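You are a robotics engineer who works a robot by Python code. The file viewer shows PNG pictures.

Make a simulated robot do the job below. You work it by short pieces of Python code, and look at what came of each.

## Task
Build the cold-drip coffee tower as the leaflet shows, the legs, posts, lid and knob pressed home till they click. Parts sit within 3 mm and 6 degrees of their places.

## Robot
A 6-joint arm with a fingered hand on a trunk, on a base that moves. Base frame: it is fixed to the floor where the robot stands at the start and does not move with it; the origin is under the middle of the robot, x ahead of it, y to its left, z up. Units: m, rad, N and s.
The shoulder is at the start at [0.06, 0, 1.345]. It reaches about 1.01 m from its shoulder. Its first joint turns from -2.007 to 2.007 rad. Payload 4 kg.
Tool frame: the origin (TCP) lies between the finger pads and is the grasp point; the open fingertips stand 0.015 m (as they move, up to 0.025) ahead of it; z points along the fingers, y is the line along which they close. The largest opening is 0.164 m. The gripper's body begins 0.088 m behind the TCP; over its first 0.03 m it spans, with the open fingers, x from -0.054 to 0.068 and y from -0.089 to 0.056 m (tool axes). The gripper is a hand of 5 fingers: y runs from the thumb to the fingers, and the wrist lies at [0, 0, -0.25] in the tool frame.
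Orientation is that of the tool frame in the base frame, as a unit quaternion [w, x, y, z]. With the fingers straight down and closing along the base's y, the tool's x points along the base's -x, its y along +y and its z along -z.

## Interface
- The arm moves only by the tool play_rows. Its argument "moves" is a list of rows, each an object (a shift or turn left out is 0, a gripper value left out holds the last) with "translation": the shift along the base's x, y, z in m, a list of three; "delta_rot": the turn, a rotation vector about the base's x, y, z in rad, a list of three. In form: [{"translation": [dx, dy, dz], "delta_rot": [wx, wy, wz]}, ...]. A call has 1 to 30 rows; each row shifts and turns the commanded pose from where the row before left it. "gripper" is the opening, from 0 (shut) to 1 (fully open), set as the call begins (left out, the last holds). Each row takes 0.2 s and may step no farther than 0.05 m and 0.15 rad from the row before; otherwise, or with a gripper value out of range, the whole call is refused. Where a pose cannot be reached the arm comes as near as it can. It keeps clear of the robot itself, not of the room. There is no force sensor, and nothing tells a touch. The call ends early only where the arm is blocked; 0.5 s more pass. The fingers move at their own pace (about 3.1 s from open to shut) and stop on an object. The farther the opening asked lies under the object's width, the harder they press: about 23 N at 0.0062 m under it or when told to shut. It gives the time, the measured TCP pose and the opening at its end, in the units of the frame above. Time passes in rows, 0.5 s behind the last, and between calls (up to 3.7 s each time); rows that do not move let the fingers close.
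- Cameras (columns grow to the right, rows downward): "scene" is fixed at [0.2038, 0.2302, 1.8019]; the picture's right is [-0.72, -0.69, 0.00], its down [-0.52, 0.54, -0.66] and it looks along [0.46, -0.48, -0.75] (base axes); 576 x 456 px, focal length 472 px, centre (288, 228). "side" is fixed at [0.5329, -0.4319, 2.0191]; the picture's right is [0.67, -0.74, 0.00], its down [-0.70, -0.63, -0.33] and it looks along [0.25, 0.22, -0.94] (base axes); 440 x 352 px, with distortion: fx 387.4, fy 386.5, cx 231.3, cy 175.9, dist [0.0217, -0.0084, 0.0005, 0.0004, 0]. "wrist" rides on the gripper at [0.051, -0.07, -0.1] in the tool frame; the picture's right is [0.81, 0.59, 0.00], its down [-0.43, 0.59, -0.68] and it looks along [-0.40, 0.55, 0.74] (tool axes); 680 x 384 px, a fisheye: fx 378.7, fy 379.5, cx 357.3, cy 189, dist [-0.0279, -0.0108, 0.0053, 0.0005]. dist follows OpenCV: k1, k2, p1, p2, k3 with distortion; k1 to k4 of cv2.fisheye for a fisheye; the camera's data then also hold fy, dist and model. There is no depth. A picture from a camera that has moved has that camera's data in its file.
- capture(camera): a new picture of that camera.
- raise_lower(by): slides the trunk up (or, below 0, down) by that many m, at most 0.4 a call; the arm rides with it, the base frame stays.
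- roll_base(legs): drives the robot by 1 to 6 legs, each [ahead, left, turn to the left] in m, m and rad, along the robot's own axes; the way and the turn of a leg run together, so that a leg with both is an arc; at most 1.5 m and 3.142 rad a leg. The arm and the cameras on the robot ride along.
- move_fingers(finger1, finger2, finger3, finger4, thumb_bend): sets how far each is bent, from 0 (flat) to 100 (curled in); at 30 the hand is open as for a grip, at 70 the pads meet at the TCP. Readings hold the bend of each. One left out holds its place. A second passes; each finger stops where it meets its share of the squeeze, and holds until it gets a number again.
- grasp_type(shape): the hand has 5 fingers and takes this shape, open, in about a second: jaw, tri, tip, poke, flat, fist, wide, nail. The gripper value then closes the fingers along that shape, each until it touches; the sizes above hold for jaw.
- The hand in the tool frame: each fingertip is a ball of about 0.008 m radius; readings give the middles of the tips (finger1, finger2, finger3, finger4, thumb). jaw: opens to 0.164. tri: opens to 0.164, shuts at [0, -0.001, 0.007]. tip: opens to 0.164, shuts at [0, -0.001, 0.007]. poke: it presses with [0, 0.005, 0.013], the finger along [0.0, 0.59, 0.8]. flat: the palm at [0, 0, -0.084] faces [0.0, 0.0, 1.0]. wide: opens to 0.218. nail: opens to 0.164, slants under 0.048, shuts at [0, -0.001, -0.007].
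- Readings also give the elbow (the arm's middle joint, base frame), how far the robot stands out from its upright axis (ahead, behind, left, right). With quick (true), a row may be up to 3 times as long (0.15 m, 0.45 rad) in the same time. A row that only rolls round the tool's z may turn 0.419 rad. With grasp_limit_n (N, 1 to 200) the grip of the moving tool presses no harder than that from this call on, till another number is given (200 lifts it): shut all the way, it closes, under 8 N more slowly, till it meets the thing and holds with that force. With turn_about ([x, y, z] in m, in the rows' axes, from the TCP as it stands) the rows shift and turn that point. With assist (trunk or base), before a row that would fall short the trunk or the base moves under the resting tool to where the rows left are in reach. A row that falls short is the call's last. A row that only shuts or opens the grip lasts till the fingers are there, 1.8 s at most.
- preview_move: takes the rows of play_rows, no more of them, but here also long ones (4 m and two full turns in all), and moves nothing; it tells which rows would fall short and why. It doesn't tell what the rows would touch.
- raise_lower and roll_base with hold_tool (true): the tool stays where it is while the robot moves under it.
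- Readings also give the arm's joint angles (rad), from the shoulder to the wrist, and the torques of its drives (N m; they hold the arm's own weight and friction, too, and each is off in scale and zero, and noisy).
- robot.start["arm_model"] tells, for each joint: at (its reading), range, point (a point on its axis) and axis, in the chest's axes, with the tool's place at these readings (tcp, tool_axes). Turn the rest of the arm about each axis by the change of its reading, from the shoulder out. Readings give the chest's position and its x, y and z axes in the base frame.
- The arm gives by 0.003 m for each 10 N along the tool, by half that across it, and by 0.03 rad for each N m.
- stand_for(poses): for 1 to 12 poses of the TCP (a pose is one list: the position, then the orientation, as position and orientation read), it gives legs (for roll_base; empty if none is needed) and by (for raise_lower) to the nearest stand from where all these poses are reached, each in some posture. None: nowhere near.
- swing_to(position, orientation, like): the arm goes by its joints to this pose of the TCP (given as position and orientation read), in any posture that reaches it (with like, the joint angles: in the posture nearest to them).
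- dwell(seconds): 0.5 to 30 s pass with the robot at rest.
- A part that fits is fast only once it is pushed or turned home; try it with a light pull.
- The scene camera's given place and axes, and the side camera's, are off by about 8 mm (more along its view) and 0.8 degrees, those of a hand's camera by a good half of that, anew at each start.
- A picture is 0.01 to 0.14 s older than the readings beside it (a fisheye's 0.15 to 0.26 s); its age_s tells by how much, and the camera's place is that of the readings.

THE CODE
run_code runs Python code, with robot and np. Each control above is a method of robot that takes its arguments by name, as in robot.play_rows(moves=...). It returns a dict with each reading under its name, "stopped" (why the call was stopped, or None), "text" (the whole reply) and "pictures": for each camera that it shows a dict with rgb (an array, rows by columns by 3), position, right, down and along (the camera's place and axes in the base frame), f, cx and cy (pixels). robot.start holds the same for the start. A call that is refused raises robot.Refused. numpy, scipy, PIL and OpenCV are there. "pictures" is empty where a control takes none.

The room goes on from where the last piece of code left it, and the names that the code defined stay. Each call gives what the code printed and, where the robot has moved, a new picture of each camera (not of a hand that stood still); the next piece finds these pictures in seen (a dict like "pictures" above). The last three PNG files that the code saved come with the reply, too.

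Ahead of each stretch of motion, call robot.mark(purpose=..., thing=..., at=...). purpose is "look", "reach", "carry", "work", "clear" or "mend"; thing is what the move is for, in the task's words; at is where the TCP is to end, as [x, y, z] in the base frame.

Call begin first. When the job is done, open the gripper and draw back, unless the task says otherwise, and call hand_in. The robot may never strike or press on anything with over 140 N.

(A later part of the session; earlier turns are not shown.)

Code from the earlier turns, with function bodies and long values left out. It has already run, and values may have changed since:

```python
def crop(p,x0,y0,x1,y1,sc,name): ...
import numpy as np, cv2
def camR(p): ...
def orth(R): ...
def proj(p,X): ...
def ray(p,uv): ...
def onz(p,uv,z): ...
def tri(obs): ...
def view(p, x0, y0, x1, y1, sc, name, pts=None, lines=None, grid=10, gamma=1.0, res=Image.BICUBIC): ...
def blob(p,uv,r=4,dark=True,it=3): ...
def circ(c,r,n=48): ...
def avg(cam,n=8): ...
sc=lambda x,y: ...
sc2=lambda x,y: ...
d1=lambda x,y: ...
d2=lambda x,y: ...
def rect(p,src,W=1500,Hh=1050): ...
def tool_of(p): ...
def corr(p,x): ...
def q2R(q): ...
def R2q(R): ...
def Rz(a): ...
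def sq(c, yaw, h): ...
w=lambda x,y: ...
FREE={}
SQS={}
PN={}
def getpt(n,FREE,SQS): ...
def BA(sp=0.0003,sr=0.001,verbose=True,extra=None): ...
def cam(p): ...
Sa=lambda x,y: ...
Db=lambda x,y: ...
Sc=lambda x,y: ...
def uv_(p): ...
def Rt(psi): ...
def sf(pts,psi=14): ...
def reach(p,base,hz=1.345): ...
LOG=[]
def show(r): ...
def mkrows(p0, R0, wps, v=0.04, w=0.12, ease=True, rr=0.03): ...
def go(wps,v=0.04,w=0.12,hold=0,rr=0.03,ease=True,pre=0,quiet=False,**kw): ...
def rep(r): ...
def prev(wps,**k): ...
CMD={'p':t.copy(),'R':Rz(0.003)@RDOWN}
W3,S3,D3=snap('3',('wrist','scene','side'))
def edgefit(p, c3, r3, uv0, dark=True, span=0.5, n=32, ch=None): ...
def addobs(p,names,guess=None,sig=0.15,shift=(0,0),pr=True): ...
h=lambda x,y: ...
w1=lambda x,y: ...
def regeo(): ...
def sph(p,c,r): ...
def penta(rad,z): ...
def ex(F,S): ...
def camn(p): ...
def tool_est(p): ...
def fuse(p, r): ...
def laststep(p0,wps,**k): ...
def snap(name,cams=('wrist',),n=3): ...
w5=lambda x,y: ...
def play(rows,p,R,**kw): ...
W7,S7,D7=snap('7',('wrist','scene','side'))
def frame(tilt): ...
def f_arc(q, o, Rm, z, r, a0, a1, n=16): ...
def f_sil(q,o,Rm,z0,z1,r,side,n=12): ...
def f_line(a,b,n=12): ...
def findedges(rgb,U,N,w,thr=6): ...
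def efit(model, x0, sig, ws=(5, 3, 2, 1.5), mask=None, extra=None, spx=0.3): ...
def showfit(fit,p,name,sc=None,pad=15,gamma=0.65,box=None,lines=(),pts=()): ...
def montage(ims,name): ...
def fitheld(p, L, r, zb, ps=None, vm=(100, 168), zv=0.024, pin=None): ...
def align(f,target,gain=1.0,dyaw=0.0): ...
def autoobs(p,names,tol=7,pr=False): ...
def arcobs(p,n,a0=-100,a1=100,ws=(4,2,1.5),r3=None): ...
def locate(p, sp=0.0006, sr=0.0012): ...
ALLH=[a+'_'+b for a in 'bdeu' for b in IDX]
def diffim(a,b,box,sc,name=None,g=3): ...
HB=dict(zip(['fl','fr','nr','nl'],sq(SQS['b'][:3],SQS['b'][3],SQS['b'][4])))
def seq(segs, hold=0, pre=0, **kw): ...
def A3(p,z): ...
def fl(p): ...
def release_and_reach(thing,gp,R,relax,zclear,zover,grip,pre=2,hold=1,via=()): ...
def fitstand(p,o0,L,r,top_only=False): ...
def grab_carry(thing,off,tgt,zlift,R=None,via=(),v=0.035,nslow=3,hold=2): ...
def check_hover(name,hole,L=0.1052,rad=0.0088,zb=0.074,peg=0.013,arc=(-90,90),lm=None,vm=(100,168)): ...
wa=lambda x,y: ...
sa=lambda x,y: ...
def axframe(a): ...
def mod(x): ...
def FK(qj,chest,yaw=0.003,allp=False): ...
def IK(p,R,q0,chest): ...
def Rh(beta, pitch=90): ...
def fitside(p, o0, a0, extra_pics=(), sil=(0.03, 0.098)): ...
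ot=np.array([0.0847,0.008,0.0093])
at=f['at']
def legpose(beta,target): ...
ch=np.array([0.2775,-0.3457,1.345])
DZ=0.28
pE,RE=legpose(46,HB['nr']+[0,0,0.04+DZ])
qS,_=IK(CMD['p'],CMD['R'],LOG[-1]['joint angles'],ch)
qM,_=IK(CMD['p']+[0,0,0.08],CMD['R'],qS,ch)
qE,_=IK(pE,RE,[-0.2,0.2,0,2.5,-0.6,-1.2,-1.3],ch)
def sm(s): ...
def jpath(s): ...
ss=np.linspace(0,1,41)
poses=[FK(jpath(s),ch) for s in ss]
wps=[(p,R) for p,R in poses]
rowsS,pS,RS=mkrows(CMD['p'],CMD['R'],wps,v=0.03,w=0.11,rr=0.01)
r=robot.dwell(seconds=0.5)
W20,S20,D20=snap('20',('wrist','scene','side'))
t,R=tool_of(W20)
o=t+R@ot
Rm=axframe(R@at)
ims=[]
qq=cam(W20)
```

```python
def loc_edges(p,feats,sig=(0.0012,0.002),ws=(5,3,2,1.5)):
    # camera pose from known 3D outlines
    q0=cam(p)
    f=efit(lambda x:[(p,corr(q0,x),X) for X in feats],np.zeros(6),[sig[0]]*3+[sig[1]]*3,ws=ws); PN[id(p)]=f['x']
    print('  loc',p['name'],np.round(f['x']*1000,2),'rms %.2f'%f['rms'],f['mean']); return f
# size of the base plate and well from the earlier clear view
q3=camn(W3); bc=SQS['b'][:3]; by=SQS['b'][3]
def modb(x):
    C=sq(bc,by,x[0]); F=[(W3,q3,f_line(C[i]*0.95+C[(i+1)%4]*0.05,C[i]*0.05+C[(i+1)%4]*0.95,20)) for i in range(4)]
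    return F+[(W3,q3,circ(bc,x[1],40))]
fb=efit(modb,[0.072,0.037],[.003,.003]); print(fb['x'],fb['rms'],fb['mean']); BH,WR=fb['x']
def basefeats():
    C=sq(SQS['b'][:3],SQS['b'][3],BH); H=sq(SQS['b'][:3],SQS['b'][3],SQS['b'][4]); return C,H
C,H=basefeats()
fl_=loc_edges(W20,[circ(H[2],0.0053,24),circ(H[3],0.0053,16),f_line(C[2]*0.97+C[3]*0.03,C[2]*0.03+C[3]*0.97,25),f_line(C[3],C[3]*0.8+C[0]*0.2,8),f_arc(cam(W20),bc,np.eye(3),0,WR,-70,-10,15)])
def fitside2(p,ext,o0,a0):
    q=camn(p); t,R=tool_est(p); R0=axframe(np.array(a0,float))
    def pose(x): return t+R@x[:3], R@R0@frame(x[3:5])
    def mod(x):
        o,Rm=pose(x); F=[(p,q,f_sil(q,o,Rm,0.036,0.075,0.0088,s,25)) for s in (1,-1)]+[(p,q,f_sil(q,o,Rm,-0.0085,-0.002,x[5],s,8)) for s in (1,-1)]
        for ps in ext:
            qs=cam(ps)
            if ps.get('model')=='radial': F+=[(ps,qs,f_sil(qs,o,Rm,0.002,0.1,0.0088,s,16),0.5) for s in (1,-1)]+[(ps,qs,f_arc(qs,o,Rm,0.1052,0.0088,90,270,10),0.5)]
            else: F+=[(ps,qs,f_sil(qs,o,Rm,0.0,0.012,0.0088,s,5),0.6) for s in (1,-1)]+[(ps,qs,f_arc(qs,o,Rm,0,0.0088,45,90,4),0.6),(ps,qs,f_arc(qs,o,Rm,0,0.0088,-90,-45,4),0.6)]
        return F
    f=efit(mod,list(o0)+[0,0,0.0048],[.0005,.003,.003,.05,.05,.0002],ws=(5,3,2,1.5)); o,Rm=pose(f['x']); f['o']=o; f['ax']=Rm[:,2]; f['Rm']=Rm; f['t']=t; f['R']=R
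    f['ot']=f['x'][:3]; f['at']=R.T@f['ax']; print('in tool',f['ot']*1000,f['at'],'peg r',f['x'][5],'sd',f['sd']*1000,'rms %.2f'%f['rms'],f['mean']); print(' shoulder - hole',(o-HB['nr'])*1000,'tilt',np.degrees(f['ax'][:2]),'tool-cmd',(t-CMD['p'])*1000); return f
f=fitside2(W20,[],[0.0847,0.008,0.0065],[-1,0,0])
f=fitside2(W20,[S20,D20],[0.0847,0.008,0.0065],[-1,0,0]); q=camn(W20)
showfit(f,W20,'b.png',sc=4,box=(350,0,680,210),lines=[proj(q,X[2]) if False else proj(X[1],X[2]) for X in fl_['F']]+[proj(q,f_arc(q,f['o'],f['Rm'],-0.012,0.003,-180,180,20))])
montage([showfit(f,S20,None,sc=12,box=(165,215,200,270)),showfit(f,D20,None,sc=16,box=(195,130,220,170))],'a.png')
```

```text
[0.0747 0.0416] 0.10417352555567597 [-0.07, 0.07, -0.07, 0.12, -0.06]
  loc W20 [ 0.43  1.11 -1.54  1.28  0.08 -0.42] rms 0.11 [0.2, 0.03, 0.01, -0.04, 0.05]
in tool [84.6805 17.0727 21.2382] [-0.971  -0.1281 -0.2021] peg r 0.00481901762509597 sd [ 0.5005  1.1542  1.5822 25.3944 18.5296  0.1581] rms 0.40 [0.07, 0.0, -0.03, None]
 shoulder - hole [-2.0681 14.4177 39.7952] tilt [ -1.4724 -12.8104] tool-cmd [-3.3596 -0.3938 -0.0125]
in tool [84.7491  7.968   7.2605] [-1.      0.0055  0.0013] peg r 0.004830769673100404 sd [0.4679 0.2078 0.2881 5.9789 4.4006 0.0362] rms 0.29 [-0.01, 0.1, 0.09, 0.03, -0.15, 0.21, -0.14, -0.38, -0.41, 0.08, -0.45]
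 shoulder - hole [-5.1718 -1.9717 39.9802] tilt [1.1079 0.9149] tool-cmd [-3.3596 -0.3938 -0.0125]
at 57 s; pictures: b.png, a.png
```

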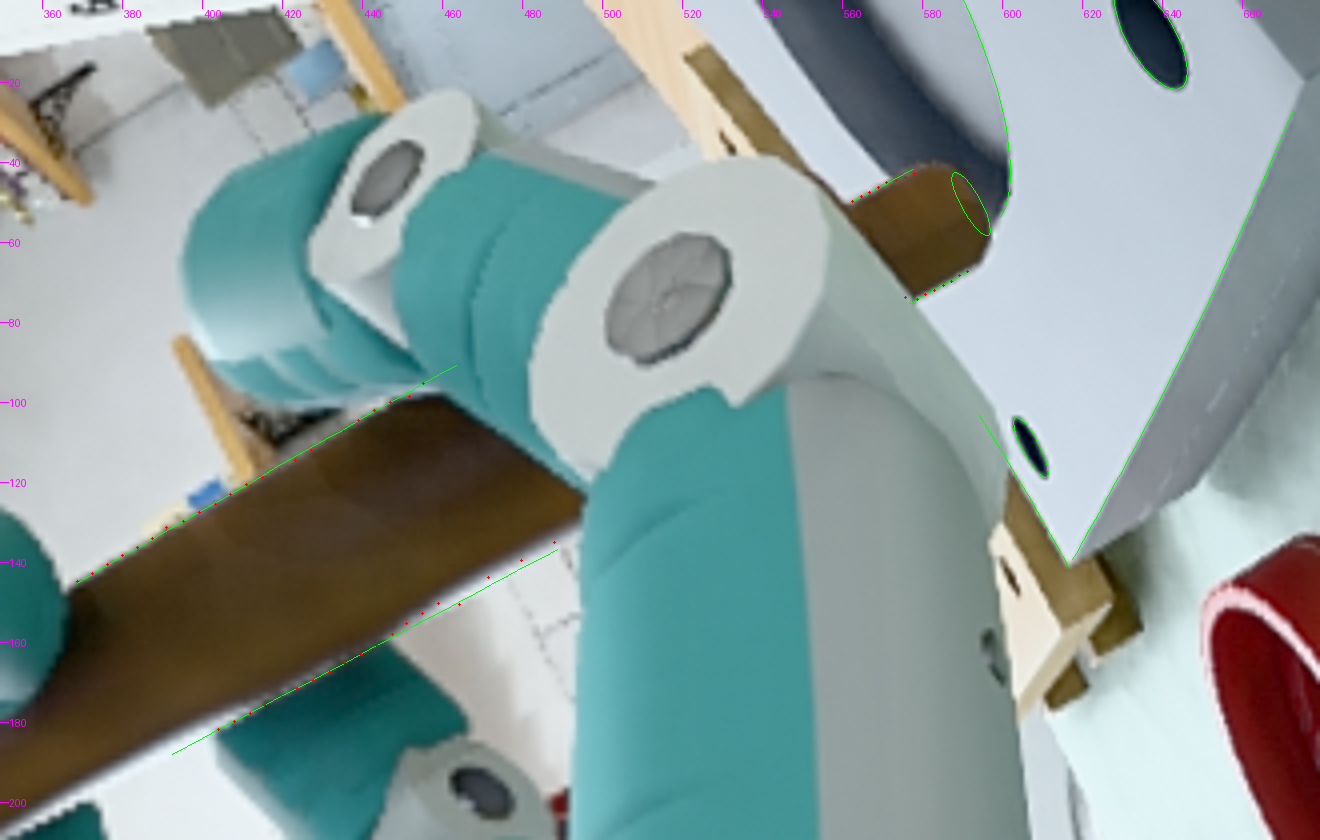

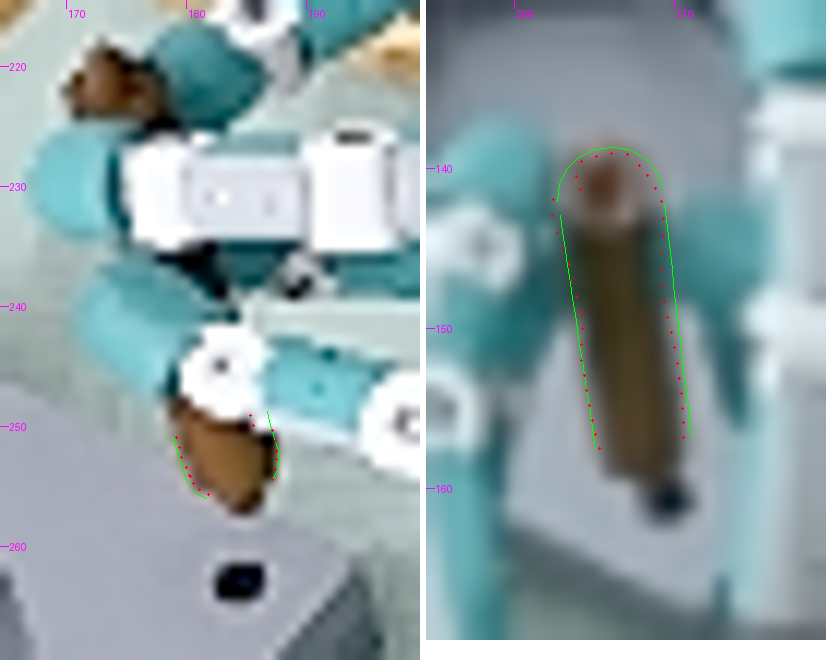

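```python
pn,Rn=align(f,HB['nr']+[0,0,0.016]); print(pn-CMD['p'])
r=seq([([(pn,Rn)],dict(v=0.008))],hold=2); print(r['fingertips'])
W21,S21,D21=snap('21',('wrist','scene','side'))
fl_=loc_edges(W21,[f_arc(cam(W21),H[2],np.eye(3),0,0.0053,-110,110,24),circ(H[3],0.0053,16),f_line(C[2]*0.97+C[3]*0.03,C[2]*0.03+C[3]*0.97,25),f_line(C[2]*0.98+C[1]*0.02,C[2]*0.9+C[1]*0.1,8)])
f=fitside2(W21,[S21,D21],f['ot'],[-1,0,0]); q=camn(W21)
showfit(f,W21,'b.png',sc=4,box=(350,0,680,210),lines=[proj(X[1],X[2]) for X in fl_['F']]+[proj(q,f_arc(q,f['o'],f['Rm'],-0.012,0.003,-180,180,20))])
montage([showfit(f,S21,None,sc=12,box=(165,220,200,275)),showfit(f,D21,None,sc=16,box=(195,130,220,170))],'a.png')
```

```text
[ 0.0035  0.0006 -0.0241]
t 58.4 cmd [ 0.8143 -0.1101  1.0232] read-cmd [0.5 1.6 0.1] rot [0.8 4.2 0.4] gap 0.0251
   bend [54.0, 58.0, 58.0, 36.0, 72.0] tq [-0.35, -13.38, -0.23, -6.15, 0.18, -1.41, -0.08] q [-0.192, 0.295, 0.0, 2.51, -0.639, -1.302, -1.367] chest [0.2763, -0.3482, 1.0664]
[[0.0386, -0.0126, 0.0071], [0.0164, 0.0236, 0.0098], [-0.0157, 0.0253, 0.011], [-0.0725, -0.0243, 0.0065], [0.0, -0.0034, 0.0037]]
   snap 21 cam-cmd [-2.6  0.8  1.6] rot [0.9 3.5 4.5]
  loc W21 [ 2.26  1.58 -1.14  3.91  1.93 -0.19] rms 0.13 [0.13, None, 0.01, -0.4]
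in tool [84.7502  7.5733  6.7081] [-0.9999  0.0102  0.0076] peg r 0.004848527840776993 sd [0.4735 0.2015 0.2798 5.9709 4.3727 0.0328] rms 0.22 [-0.0, 0.11, 0.05, 0.05, -0.3, 0.05, 0.01, -0.31, -0.11, 0.28, -0.32]
 shoulder - hole [-0.4686  0.9565 15.7548] tilt [-0.0592  0.1452] tool-cmd [-3.8753  0.7888 -0.3083]
at 58 s; pictures: scene, wrist, side, b.png, a.png
```

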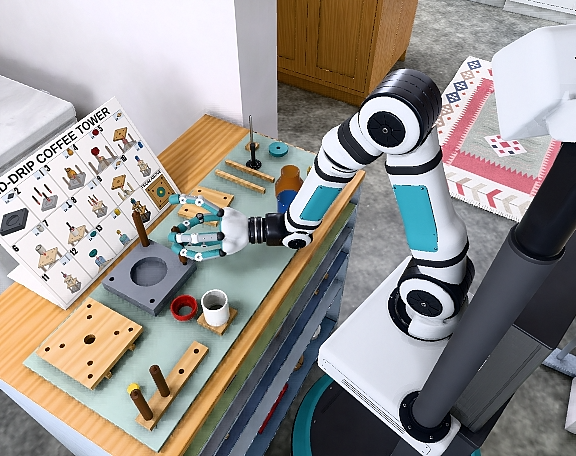

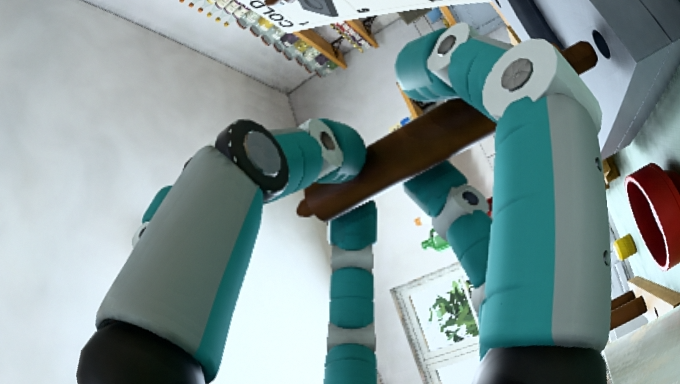

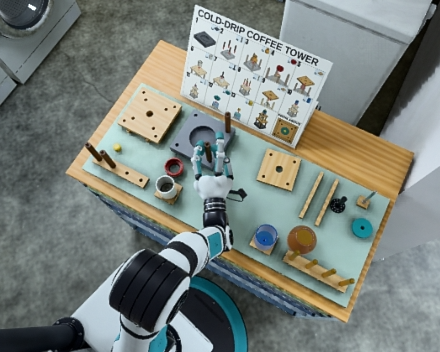

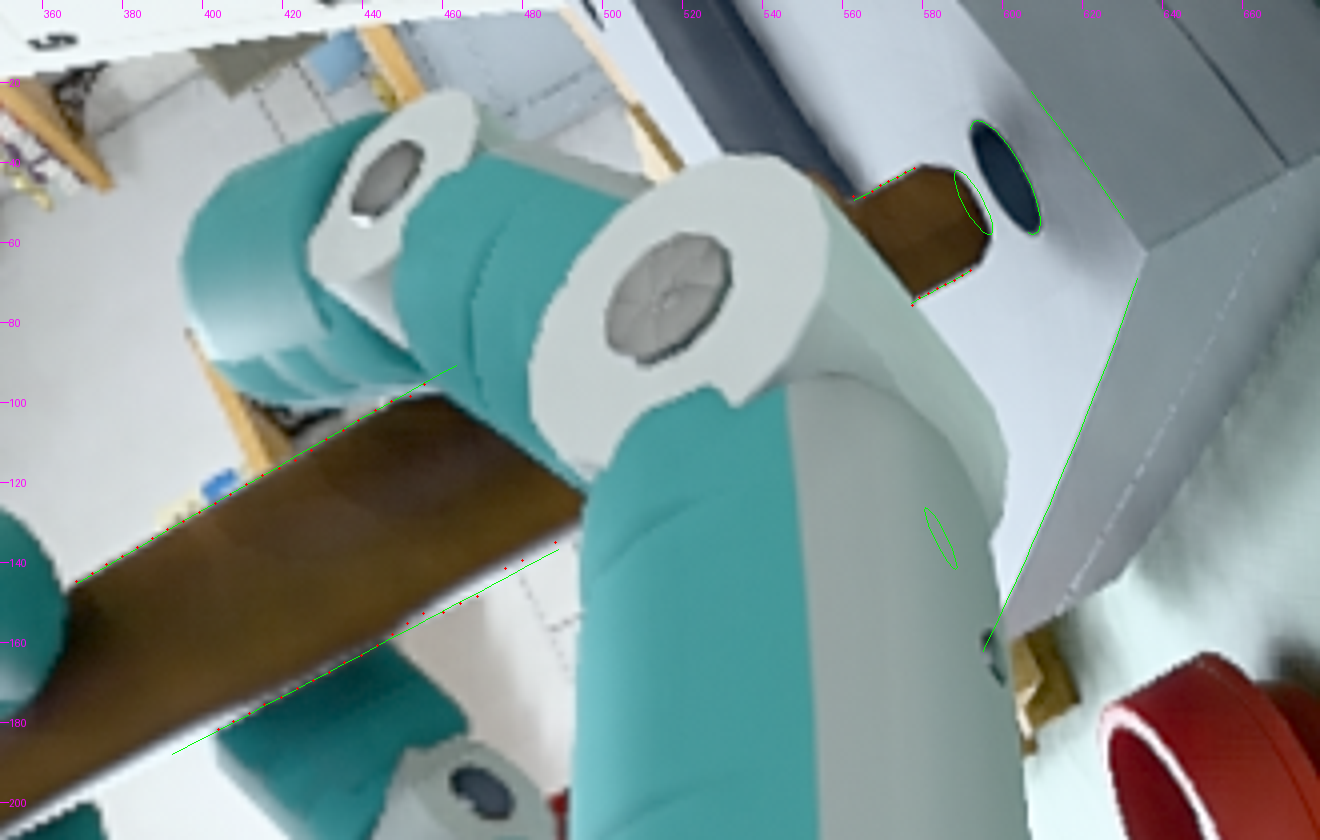

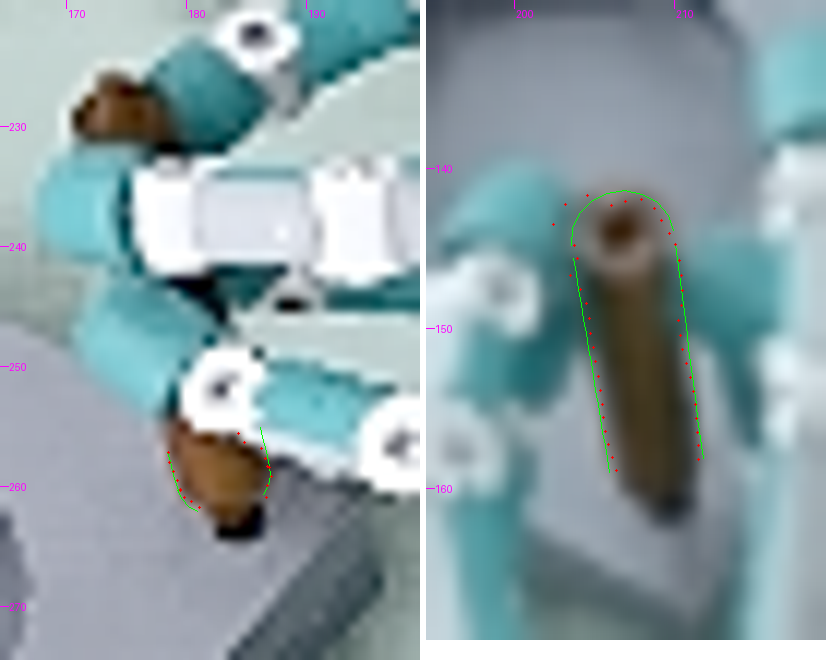

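```python
p=CMD['p']+[0.0004,-0.0008,-0.002]
robot.mark(purpose='work',thing='second leg',at=fl(p-[0,0,0.014]))
r=seq([([(p,None)],dict(v=0.004,ease=False)),([(p+[0,0,-0.0138-0.005],None)],dict(v=0.003,ease=False))],hold=2); print(r['fingertips'])
W22,S22,D22=snap('22',('wrist','scene','side'))
view(W22,350,0,680,230,4,'b.png',grid=20,gamma=0.7)
qs=cam(S22)
montage([view(S22,165,220,205,275,12,None,lines=[proj(qs,circ(HB['nr'],0.0088)),proj(qs,circ(HB['nr']+[0,0,0.1052],0.0088))],gamma=0.7),view(D22,195,130,225,170,16,None,gamma=0.7,lines=[proj(cam(D22),circ(HB['nr']+[0,0,0.1052],0.0088))])],'a.png')
```

```text
t 60.5 cmd [ 0.8147 -0.1109  1.0024] read-cmd [-1.6  1.2  3.6] rot [ 4.3 -0.4  5.4] gap 0.0252
   bend [54.0, 59.0, 58.0, 36.0, 73.0] tq [-0.35, -11.04, -0.31, -3.84, 0.21, 0.21, -0.13] q [-0.185, 0.363, 0.0, 2.499, -0.637, -1.354, -1.4] chest [0.2758, -0.3484, 1.0665]
[[0.0386, -0.0126, 0.0071], [0.0148, 0.0259, 0.0103], [-0.0165, 0.0251, 0.0111], [-0.0725, -0.0243, 0.0065], [-0.0002, -0.0028, 0.003]]
   snap 22 cam-cmd [-0.9 -1.1  3.9] rot [ 6.  -2.1  2.8]
at 61 s; pictures: scene, wrist, side, b.png, a.png
```

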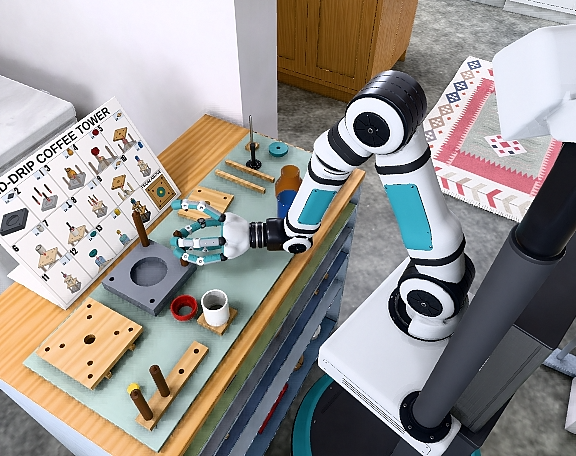

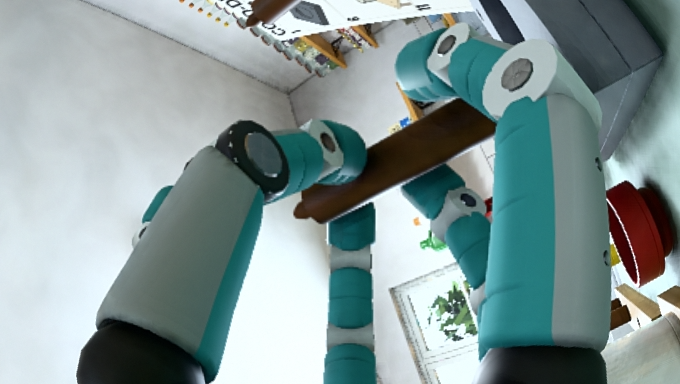

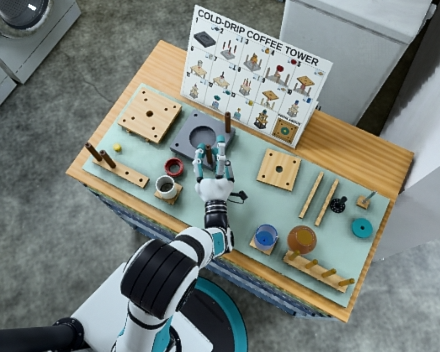

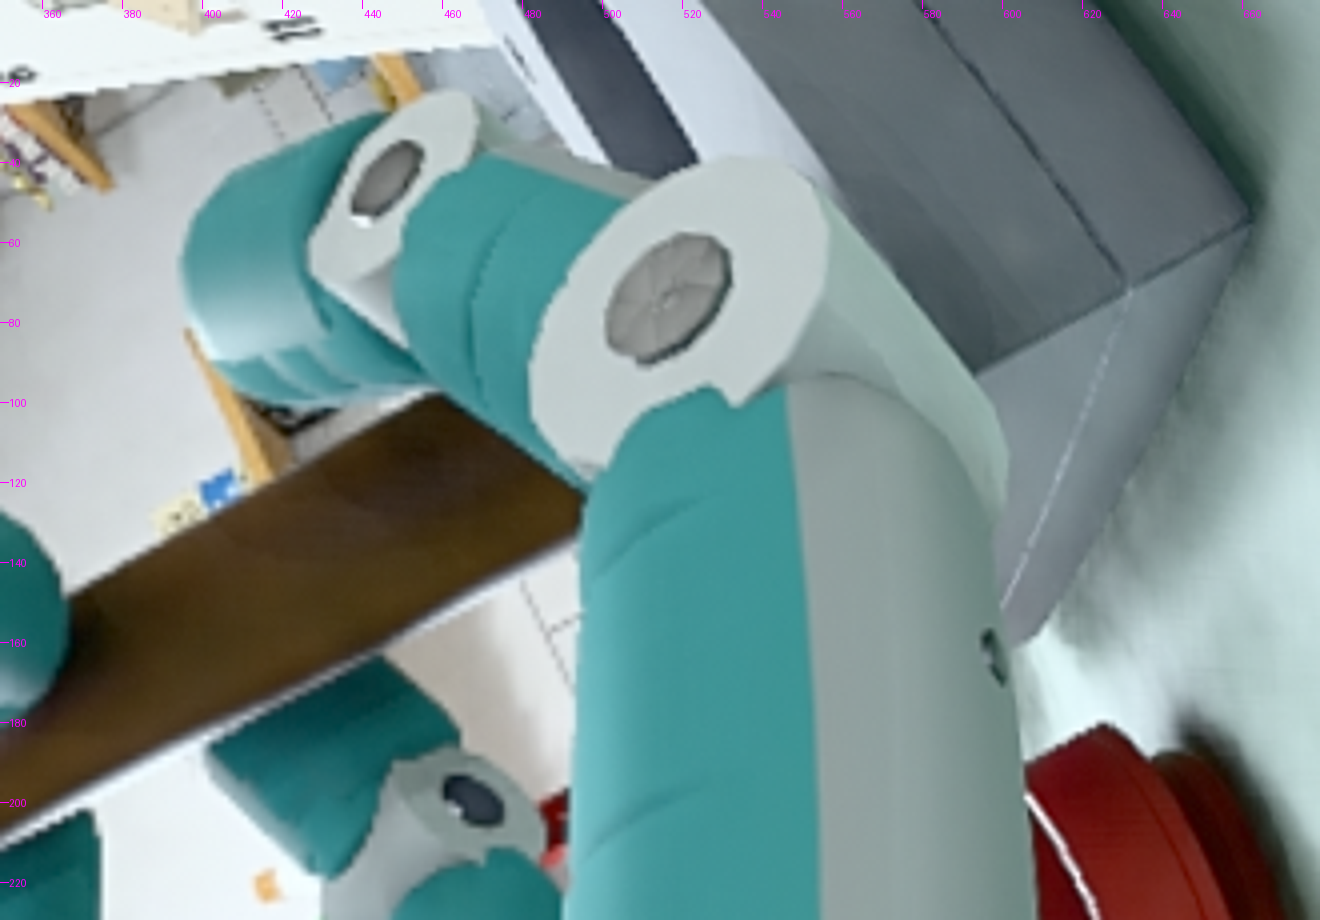

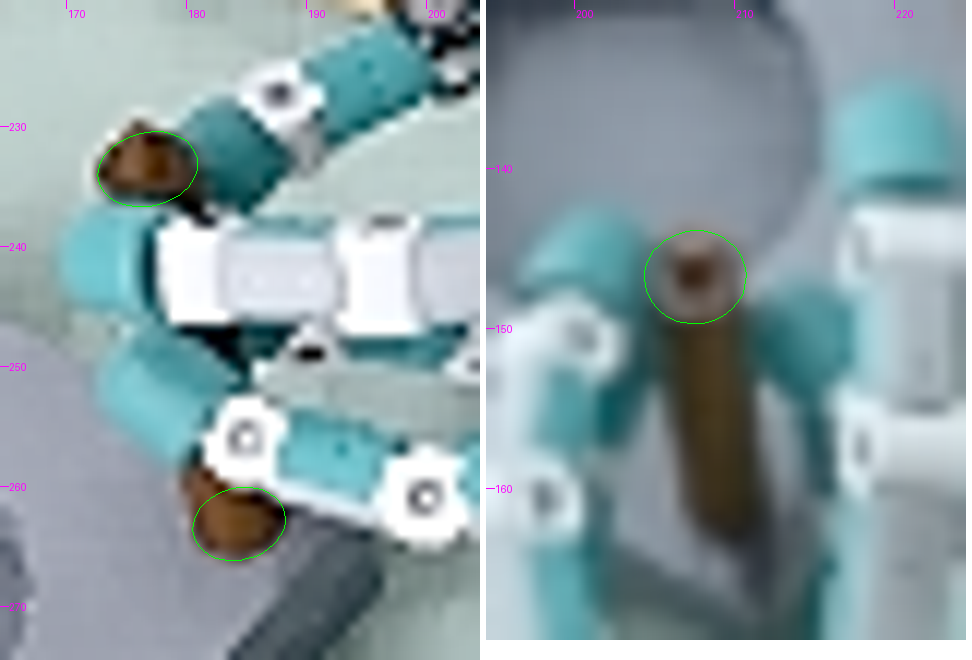

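```python
r=seq([([(CMD['p']+[0,0,-0.007],None)],dict(v=0.0025,ease=False))],hold=1); print(r['fingertips'])
W23,S23=snap('23',('wrist','scene'))
r=seq([([(CMD['p']+[0,0,0.012+0.003],None)],dict(v=0.004,ease=False))],hold=2); print(r['fingertips'])
W24,S24=snap('24',('wrist','scene'))
montage([view(p,280,0,680,240,1.7,None,grid=40,gamma=0.7) for p in (W23,W24)],'b.png')
qs=cam(S22)
montage([view(p,165,220,200,275,12,None,lines=[proj(qs,circ(HB['nr'],0.0088)),proj(qs,circ(HB['nr']+[0,0,0.1052],0.0088))],gamma=0.7) for p in (S22,S23,S24)],'a.png')
for p in (S7,S22,S23,S24): print(p['name'],blob(p,(111.3,278.6),4),blob(p,(151.7,300.5),4))
```

```text
t 61.4 cmd [ 0.8147 -0.1109  0.9954] read-cmd [0.2 0.8 4. ] rot [ 6.1 -1.2  3.5] gap 0.0254
   bend [54.0, 59.0, 57.0, 36.0, 73.0] tq [-1.19, -10.2, -0.38, -3.01, -0.06, 0.62, -0.21] q [-0.187, 0.387, 0.0, 2.494, -0.632, -1.37, -1.41] chest [0.2758, -0.3486, 1.0664]
[[0.0386, -0.0126, 0.0071], [0.0141, 0.0246, 0.0104], [-0.0172, 0.0246, 0.0116], [-0.0725, -0.0243, 0.0065], [-0.0002, -0.0028, 0.003]]
   snap 23 cam-cmd [-1.1 -0.2  5.7] rot [7.8 0.4 3.3]
t 62.7 cmd [ 0.8147 -0.1109  1.0104] read-cmd [ 1.8  1.3 -2.2] rot [0.2 5.5 1. ] gap 0.0254
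   bend [54.0, 58.0, 59.0, 36.0, 73.0] tq [-1.15, -17.86, -0.39, -8.17, 0.43, -3.49, -0.07] q [-0.187, 0.339, 0.0, 2.505, -0.639, -1.333, -1.391] chest [0.2771, -0.3479, 1.0648]
[[0.0386, -0.0126, 0.0071], [0.0179, 0.0252, 0.0103], [-0.013, 0.0243, 0.011], [-0.0725, -0.0243, 0.0065], [-0.0002, -0.0028, 0.003]]
   snap 24 cam-cmd [-1.9 -0.8 -0.2] rot [0.2 5.7 2.4]
S7 [111.293  278.6042] [151.7363 300.4748]
S22 [111.29   278.6031] [151.7252 300.4798]
S23 [111.2845 278.6033] [151.7212 300.481 ]
S24 [111.2866 278.6056] [151.7157 300.4796]
at 63 s; pictures: scene, wrist, side, b.png, a.png
```

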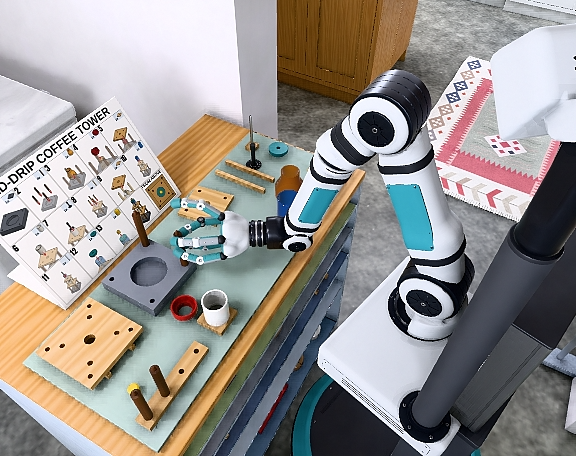

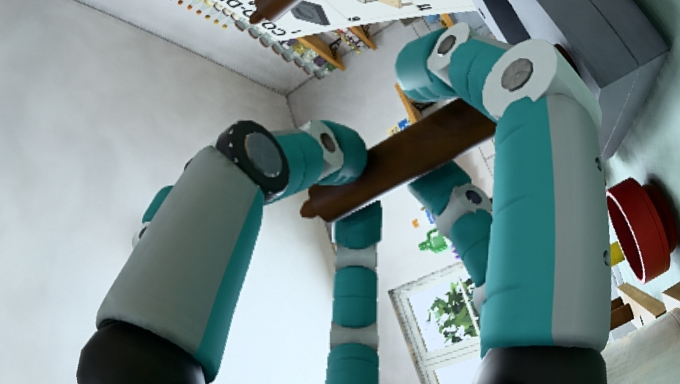

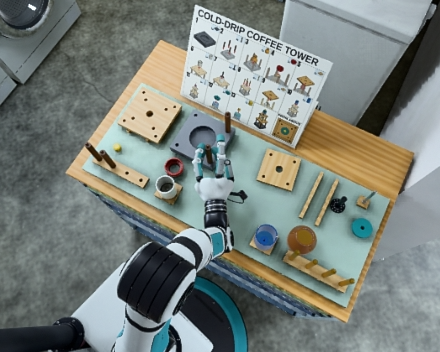

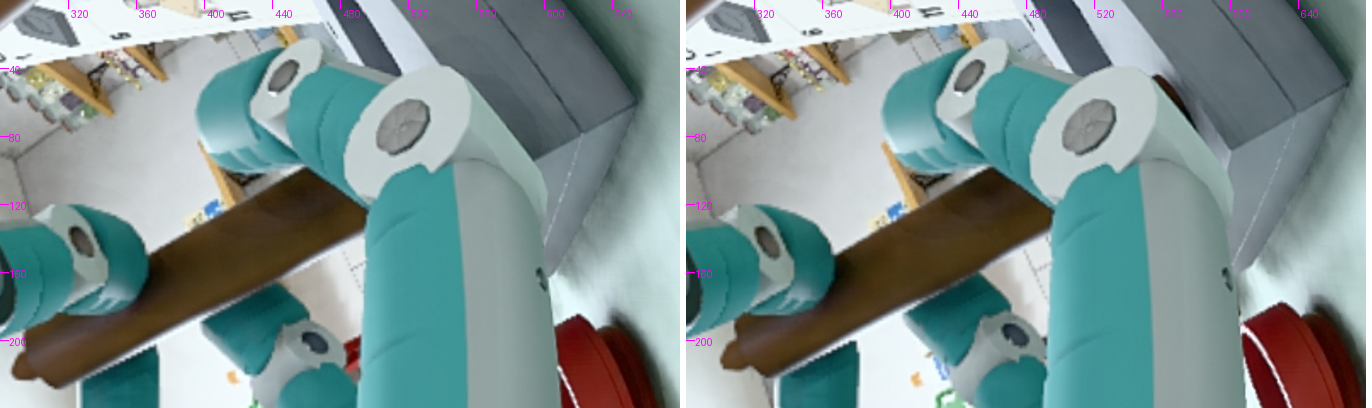

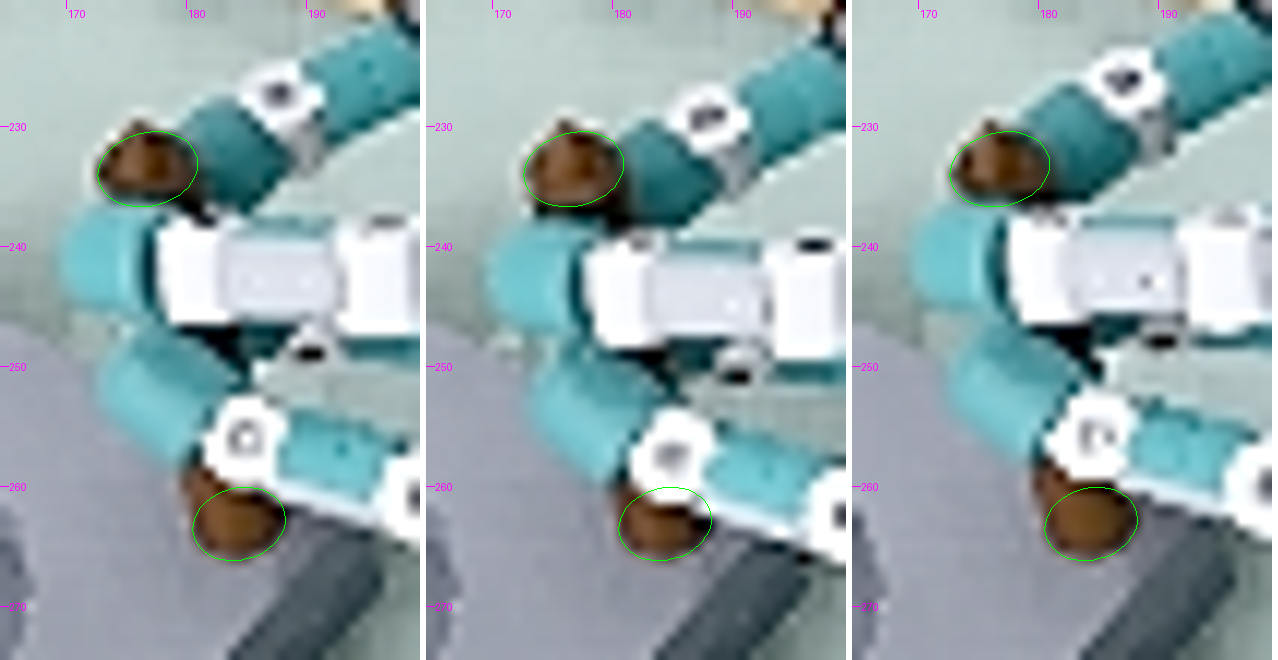

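```python
robot.mark(purpose='clear',thing='second leg',at=fl(CMD['p']+[0,0,DZ]))
r=robot.move_fingers(finger1=47,finger2=52,finger3=52,thumb_bend=59); print(r['bend'],r['fingertips'])
ft=np.array(r['fingertips'])
if not(ft[1,1]>0.028 and ft[2,1]>0.028 and ft[4,1]<-0.012):
    r=robot.dwell(seconds=0.6); print(r['bend'],r['fingertips']); ft=np.array(r['fingertips'])
assert ft[1,1]>0.027 and ft[2,1]>0.027 and ft[4,1]<-0.012
r=robot.raise_lower(by=DZ); CMD['p']=CMD['p']+[0,0,DZ]; LOG.append(r); rep(r)
ch=np.array(r['chest position'])
gp=A3((FREE['leg3top']+FREE['leg3bot'])/2,0.980)+[-0.0015,0,0]
qS,_=IK(CMD['p'],CMD['R'],r['joint angles'],ch); qE,_=IK(A3(gp,1.09),Rt(14),[-1,0.7,0,1.8,0,0.6,-0.8],ch); print(qS,qE)
def jpath(s):
    qq=qS+(qE-qS)*s; qq[4]=qS[4]*(1-sm(s/0.45))+qE[4]*s; return qq
ss=np.linspace(0,1,41); poses=[FK(jpath(s),ch) for s in ss]; poses[0]=(CMD['p']+1e-4,CMD['R']); poses[-1]=(A3(gp,1.09),Rt(14))
print(np.array([np.concatenate([p,[jpath(s)[4],jpath(s)[5]]]) for (p,R),s in zip(poses,ss)])[::4])
rowsS,pS,RS=mkrows(CMD['p'],CMD['R'],poses[1:]+[(A3(gp,1.06),None)],v=0.035,w=0.125,rr=0.01); print(len(rowsS))
print(robot.preview_move(moves=rowsS[:30])['text'])
```

```text
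[47.0, 52.0, 52.0, 36.0, 59.0] [[0.0517, -0.0169, 0.0069], [0.0266, 0.0357, 0.0074], [-0.0257, 0.0359, 0.0068], [-0.0725, -0.0243, 0.0065], [0.0003, -0.0301, 0.0066]]
t 68.0 cmd [ 0.8147 -0.1109  1.2904] read-cmd [ 1.1  2.5 -1.3] rot [0.8 4.2 0.4] gap 0.0387
   bend [47.0, 52.0, 52.0, 36.0, 59.0] tq [-0.49, -14.47, -0.21, -5.45, 0.18, -1.29, -0.07] q [-0.188, 0.339, 0.0, 2.505, -0.637, -1.332, -1.388] chest [0.277, -0.3477, 1.3451]
[-0.1796  0.3424  0.      2.5048 -0.6402 -1.3376 -1.393 ] [-1.0428  0.6092  0.      1.7924  0.0007  0.7398 -0.7699]
[[ 0.8148 -0.1108  1.2905 -0.6402 -1.3376]
 [ 0.8357 -0.0849  1.2552 -0.5594 -1.1298]
 [ 0.8624 -0.0744  1.225  -0.3731 -0.9221]
 [ 0.8753 -0.0624  1.1949 -0.1658 -0.7144]
 [ 0.866  -0.0352  1.1647 -0.0217 -0.5066]
 [ 0.8367  0.0057  1.1378  0.0004 -0.2989]
 [ 0.7985  0.0425  1.1158  0.0004 -0.0912]
 [ 0.7543  0.072   1.0996  0.0005  0.1166]
 [ 0.7061  0.0939  1.0896  0.0006  0.3243]
 [ 0.6557  0.1085  1.0863  0.0006  0.532 ]
 [ 0.6047  0.1162  1.09    0.0007  0.7398]]
18
every row is in reach
fingertips at the last pose, as now bent (base frame): [[0.558, 0.088, 1.053], [0.571, 0.146, 1.053], [0.621, 0.16, 1.053], [0.681, 0.112, 1.053], [0.612, 0.087, 1.054]]
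at 68 s; pictures: scene, wrist, side
```

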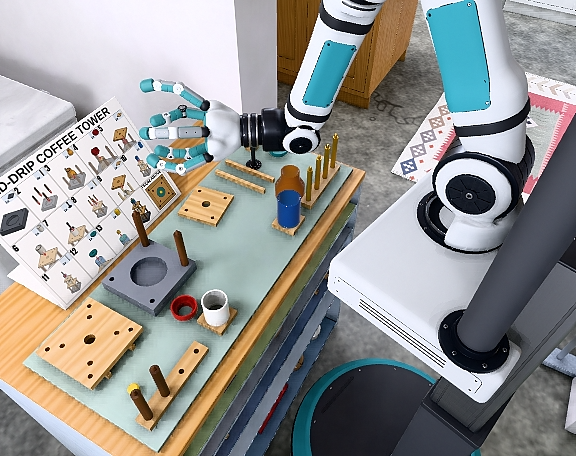

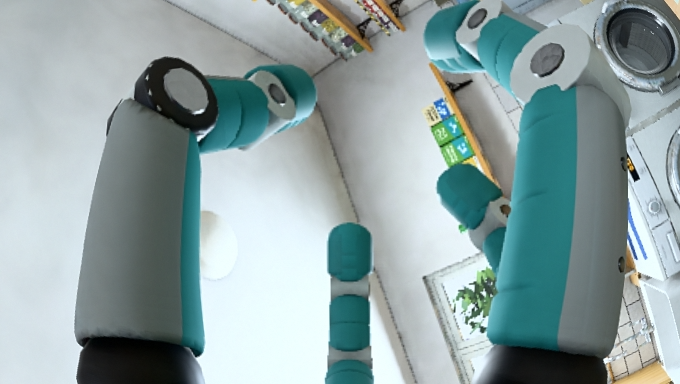

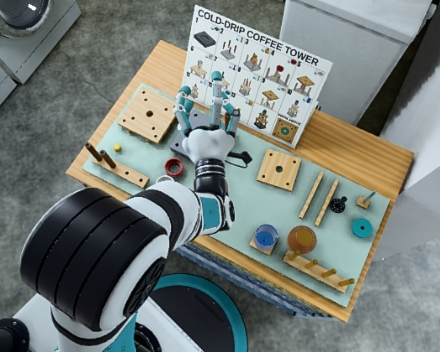

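```python
robot.mark(purpose='reach',thing='third leg',at=fl(gp))
r=play(rowsS,pS,RS,gripper=0.28); ft=np.array(r['fingertips']); print(ft,np.hypot(ft[:,0],ft[:,1]))
assert r['stopped'] is None and np.all(np.abs(np.hypot(ft[:,0],ft[:,1])-0.031)<0.004) and np.linalg.norm(np.array(r['position'])-CMD['p'])<0.005
r=seq([([(gp,None)],dict(v=0.025))],hold=2); print(r['fingertips'])
W25,S25=snap('25',('wrist','scene'))
autoobs(W25,[k for k in ALLH if k not in('b_fr','b_nr')]); locate(W25)
f=fitstand(W25,FREE['leg3bot'],0.1052,0.0088); showfit(f,W25,'a.png',sc=4)
```

```text
t 72.0 cmd [0.6047 0.1162 1.06  ] read-cmd [ 1.8 -1.7 -2.2] rot [-2.  -0.2 -1.8] gap 0.0461
   bend [59.0, 59.0, 59.0, 59.0, 59.0] tq [-0.25, -22.36, -0.53, -7.49, 0.08, 0.02, -0.13] q [-1.044, 0.663, 0.0, 1.791, -0.002, 0.686, -0.766] chest [0.2757, -0.3461, 1.3455]
[[ 0.03   -0.009   0.0068]
 [ 0.0184  0.0235  0.0066]
 [-0.0179  0.0248  0.0069]
 [-0.0286 -0.0088  0.0063]
 [-0.0002 -0.0308  0.0053]] [0.0313 0.0298 0.0306 0.0299 0.0308]
t 73.4 cmd [0.6047 0.1162 0.98  ] read-cmd [0.2 1.9 0.1] rot [-2.  -0.2 -1.8] gap 0.0461
   bend [59.0, 59.0, 59.0, 59.0, 59.0] tq [-1.29, -23.02, -0.32, -7.01, -0.12, 0.09, -0.03] q [-1.045, 0.834, 0.0, 1.745, -0.002, 0.56, -0.766] chest [0.2755, -0.346, 1.3454]
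[[0.03, -0.009, 0.0068], [0.0184, 0.0235, 0.0066], [-0.0179, 0.0248, 0.0069], [-0.0286, -0.0088, 0.0063], [-0.0002, -0.0308, 0.0053]]
   snap 25 cam-cmd [-0.2  0.2  0.1] rot [-0.5 -1.9 -2.7]
  obs W25 {'b_nl': [1.0, 0.3], 'd_fr': [1.2, 0.5]}
  locate W25 [-0.77 -0.15 -0.13 -0.1   1.16 -0.52] rms 0.10 []
stand [0.606  0.1159 0.9045] tilt [-0.1289  0.0531] rms 0.18 axis - tips mm [ 0.423  -0.702  -0.0002] tool-cmd [0.7424 0.518  0.093 ]
at 73 s; pictures: scene, wrist, side, a.png
```

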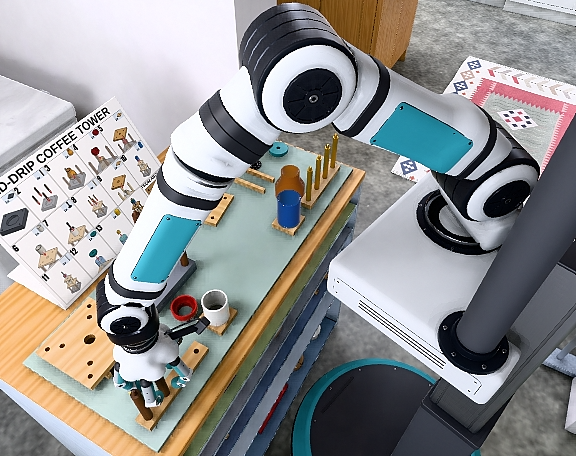

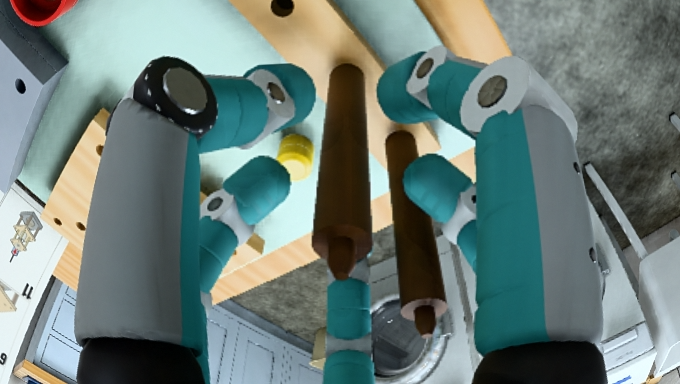

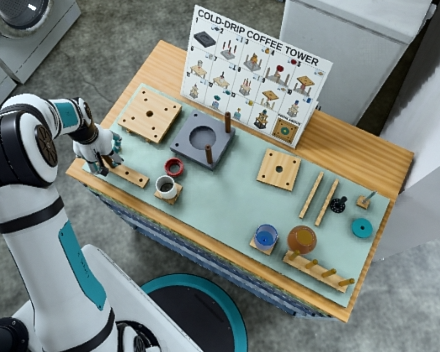

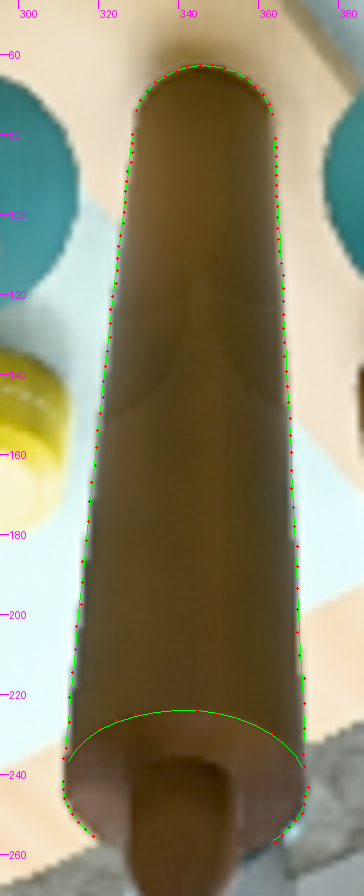

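```python
def tipsr(r):
    ft=np.array(r['fingertips']); return 'r',np.round(np.hypot(ft[:,0],ft[:,1])*1000,1),'z',np.round(ft[:,2]*1000,1)
r=seq([],hold=4,gripper=0.0); print(tipsr(r))
W26=snap('26')
assert max(tipsr(r)[1])<16.5 and min(r['bend'])>=66
robot.mark(purpose='carry',thing='third leg',at=fl(A3(HB['fl'],0.997)))
r=seq([([(CMD['p']+[0,0,0.021],None)],dict(v=0.007,ease=False))],hold=1); print(tipsr(r))
W27,S27=snap('27',('wrist','scene'))
montage([view(p,270,20,430,310,3.5,None,grid=20,gamma=0.6) for p in (W26,W27)],'a.png')
```

```text
t 75.5 cmd [0.6047 0.1162 0.98  ] read-cmd [0.2 1.9 0. ] rot [-2.  -0.2 -1.8] gap 0.0120
   bend [68.0, 68.0, 67.0, 67.0, 67.0] tq [-0.77, -23.74, -0.35, -6.13, 0.02, 0.08, -0.05] q [-1.045, 0.834, 0.0, 1.745, -0.002, 0.559, -0.764] chest [0.2756, -0.3459, 1.3454]
('r', array([12.3, 12.6, 14.2, 15.7, 13.9]), 'z', array([5.7, 6.1, 6.9, 5.9, 5.8]))
   snap 26 cam-cmd [-0.2  0.2 -0.1] rot [-0.4 -2.4 -2.6]
t 76.8 cmd [0.6047 0.1162 1.001 ] read-cmd [0.8 1.1 0.6] rot [-2.  -0.2 -1.8] gap 0.0119
   bend [68.0, 68.0, 67.0, 67.0, 67.0] tq [-0.93, -22.34, -0.36, -7.23, 0.02, 0.2, -0.05] q [-1.047, 0.784, 0.0, 1.765, -0.002, 0.59, -0.764] chest [0.2755, -0.3459, 1.3454]
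('r', array([12.3, 12.6, 13.9, 15.7, 13.9]), 'z', array([5.7, 6.1, 6.5, 5.9, 5.8]))
   snap 27 cam-cmd [-1.3  1.6  1.5] rot [ 0.3 -1.2 -2.2]
at 77 s; pictures: scene, wrist, side, a.png
```

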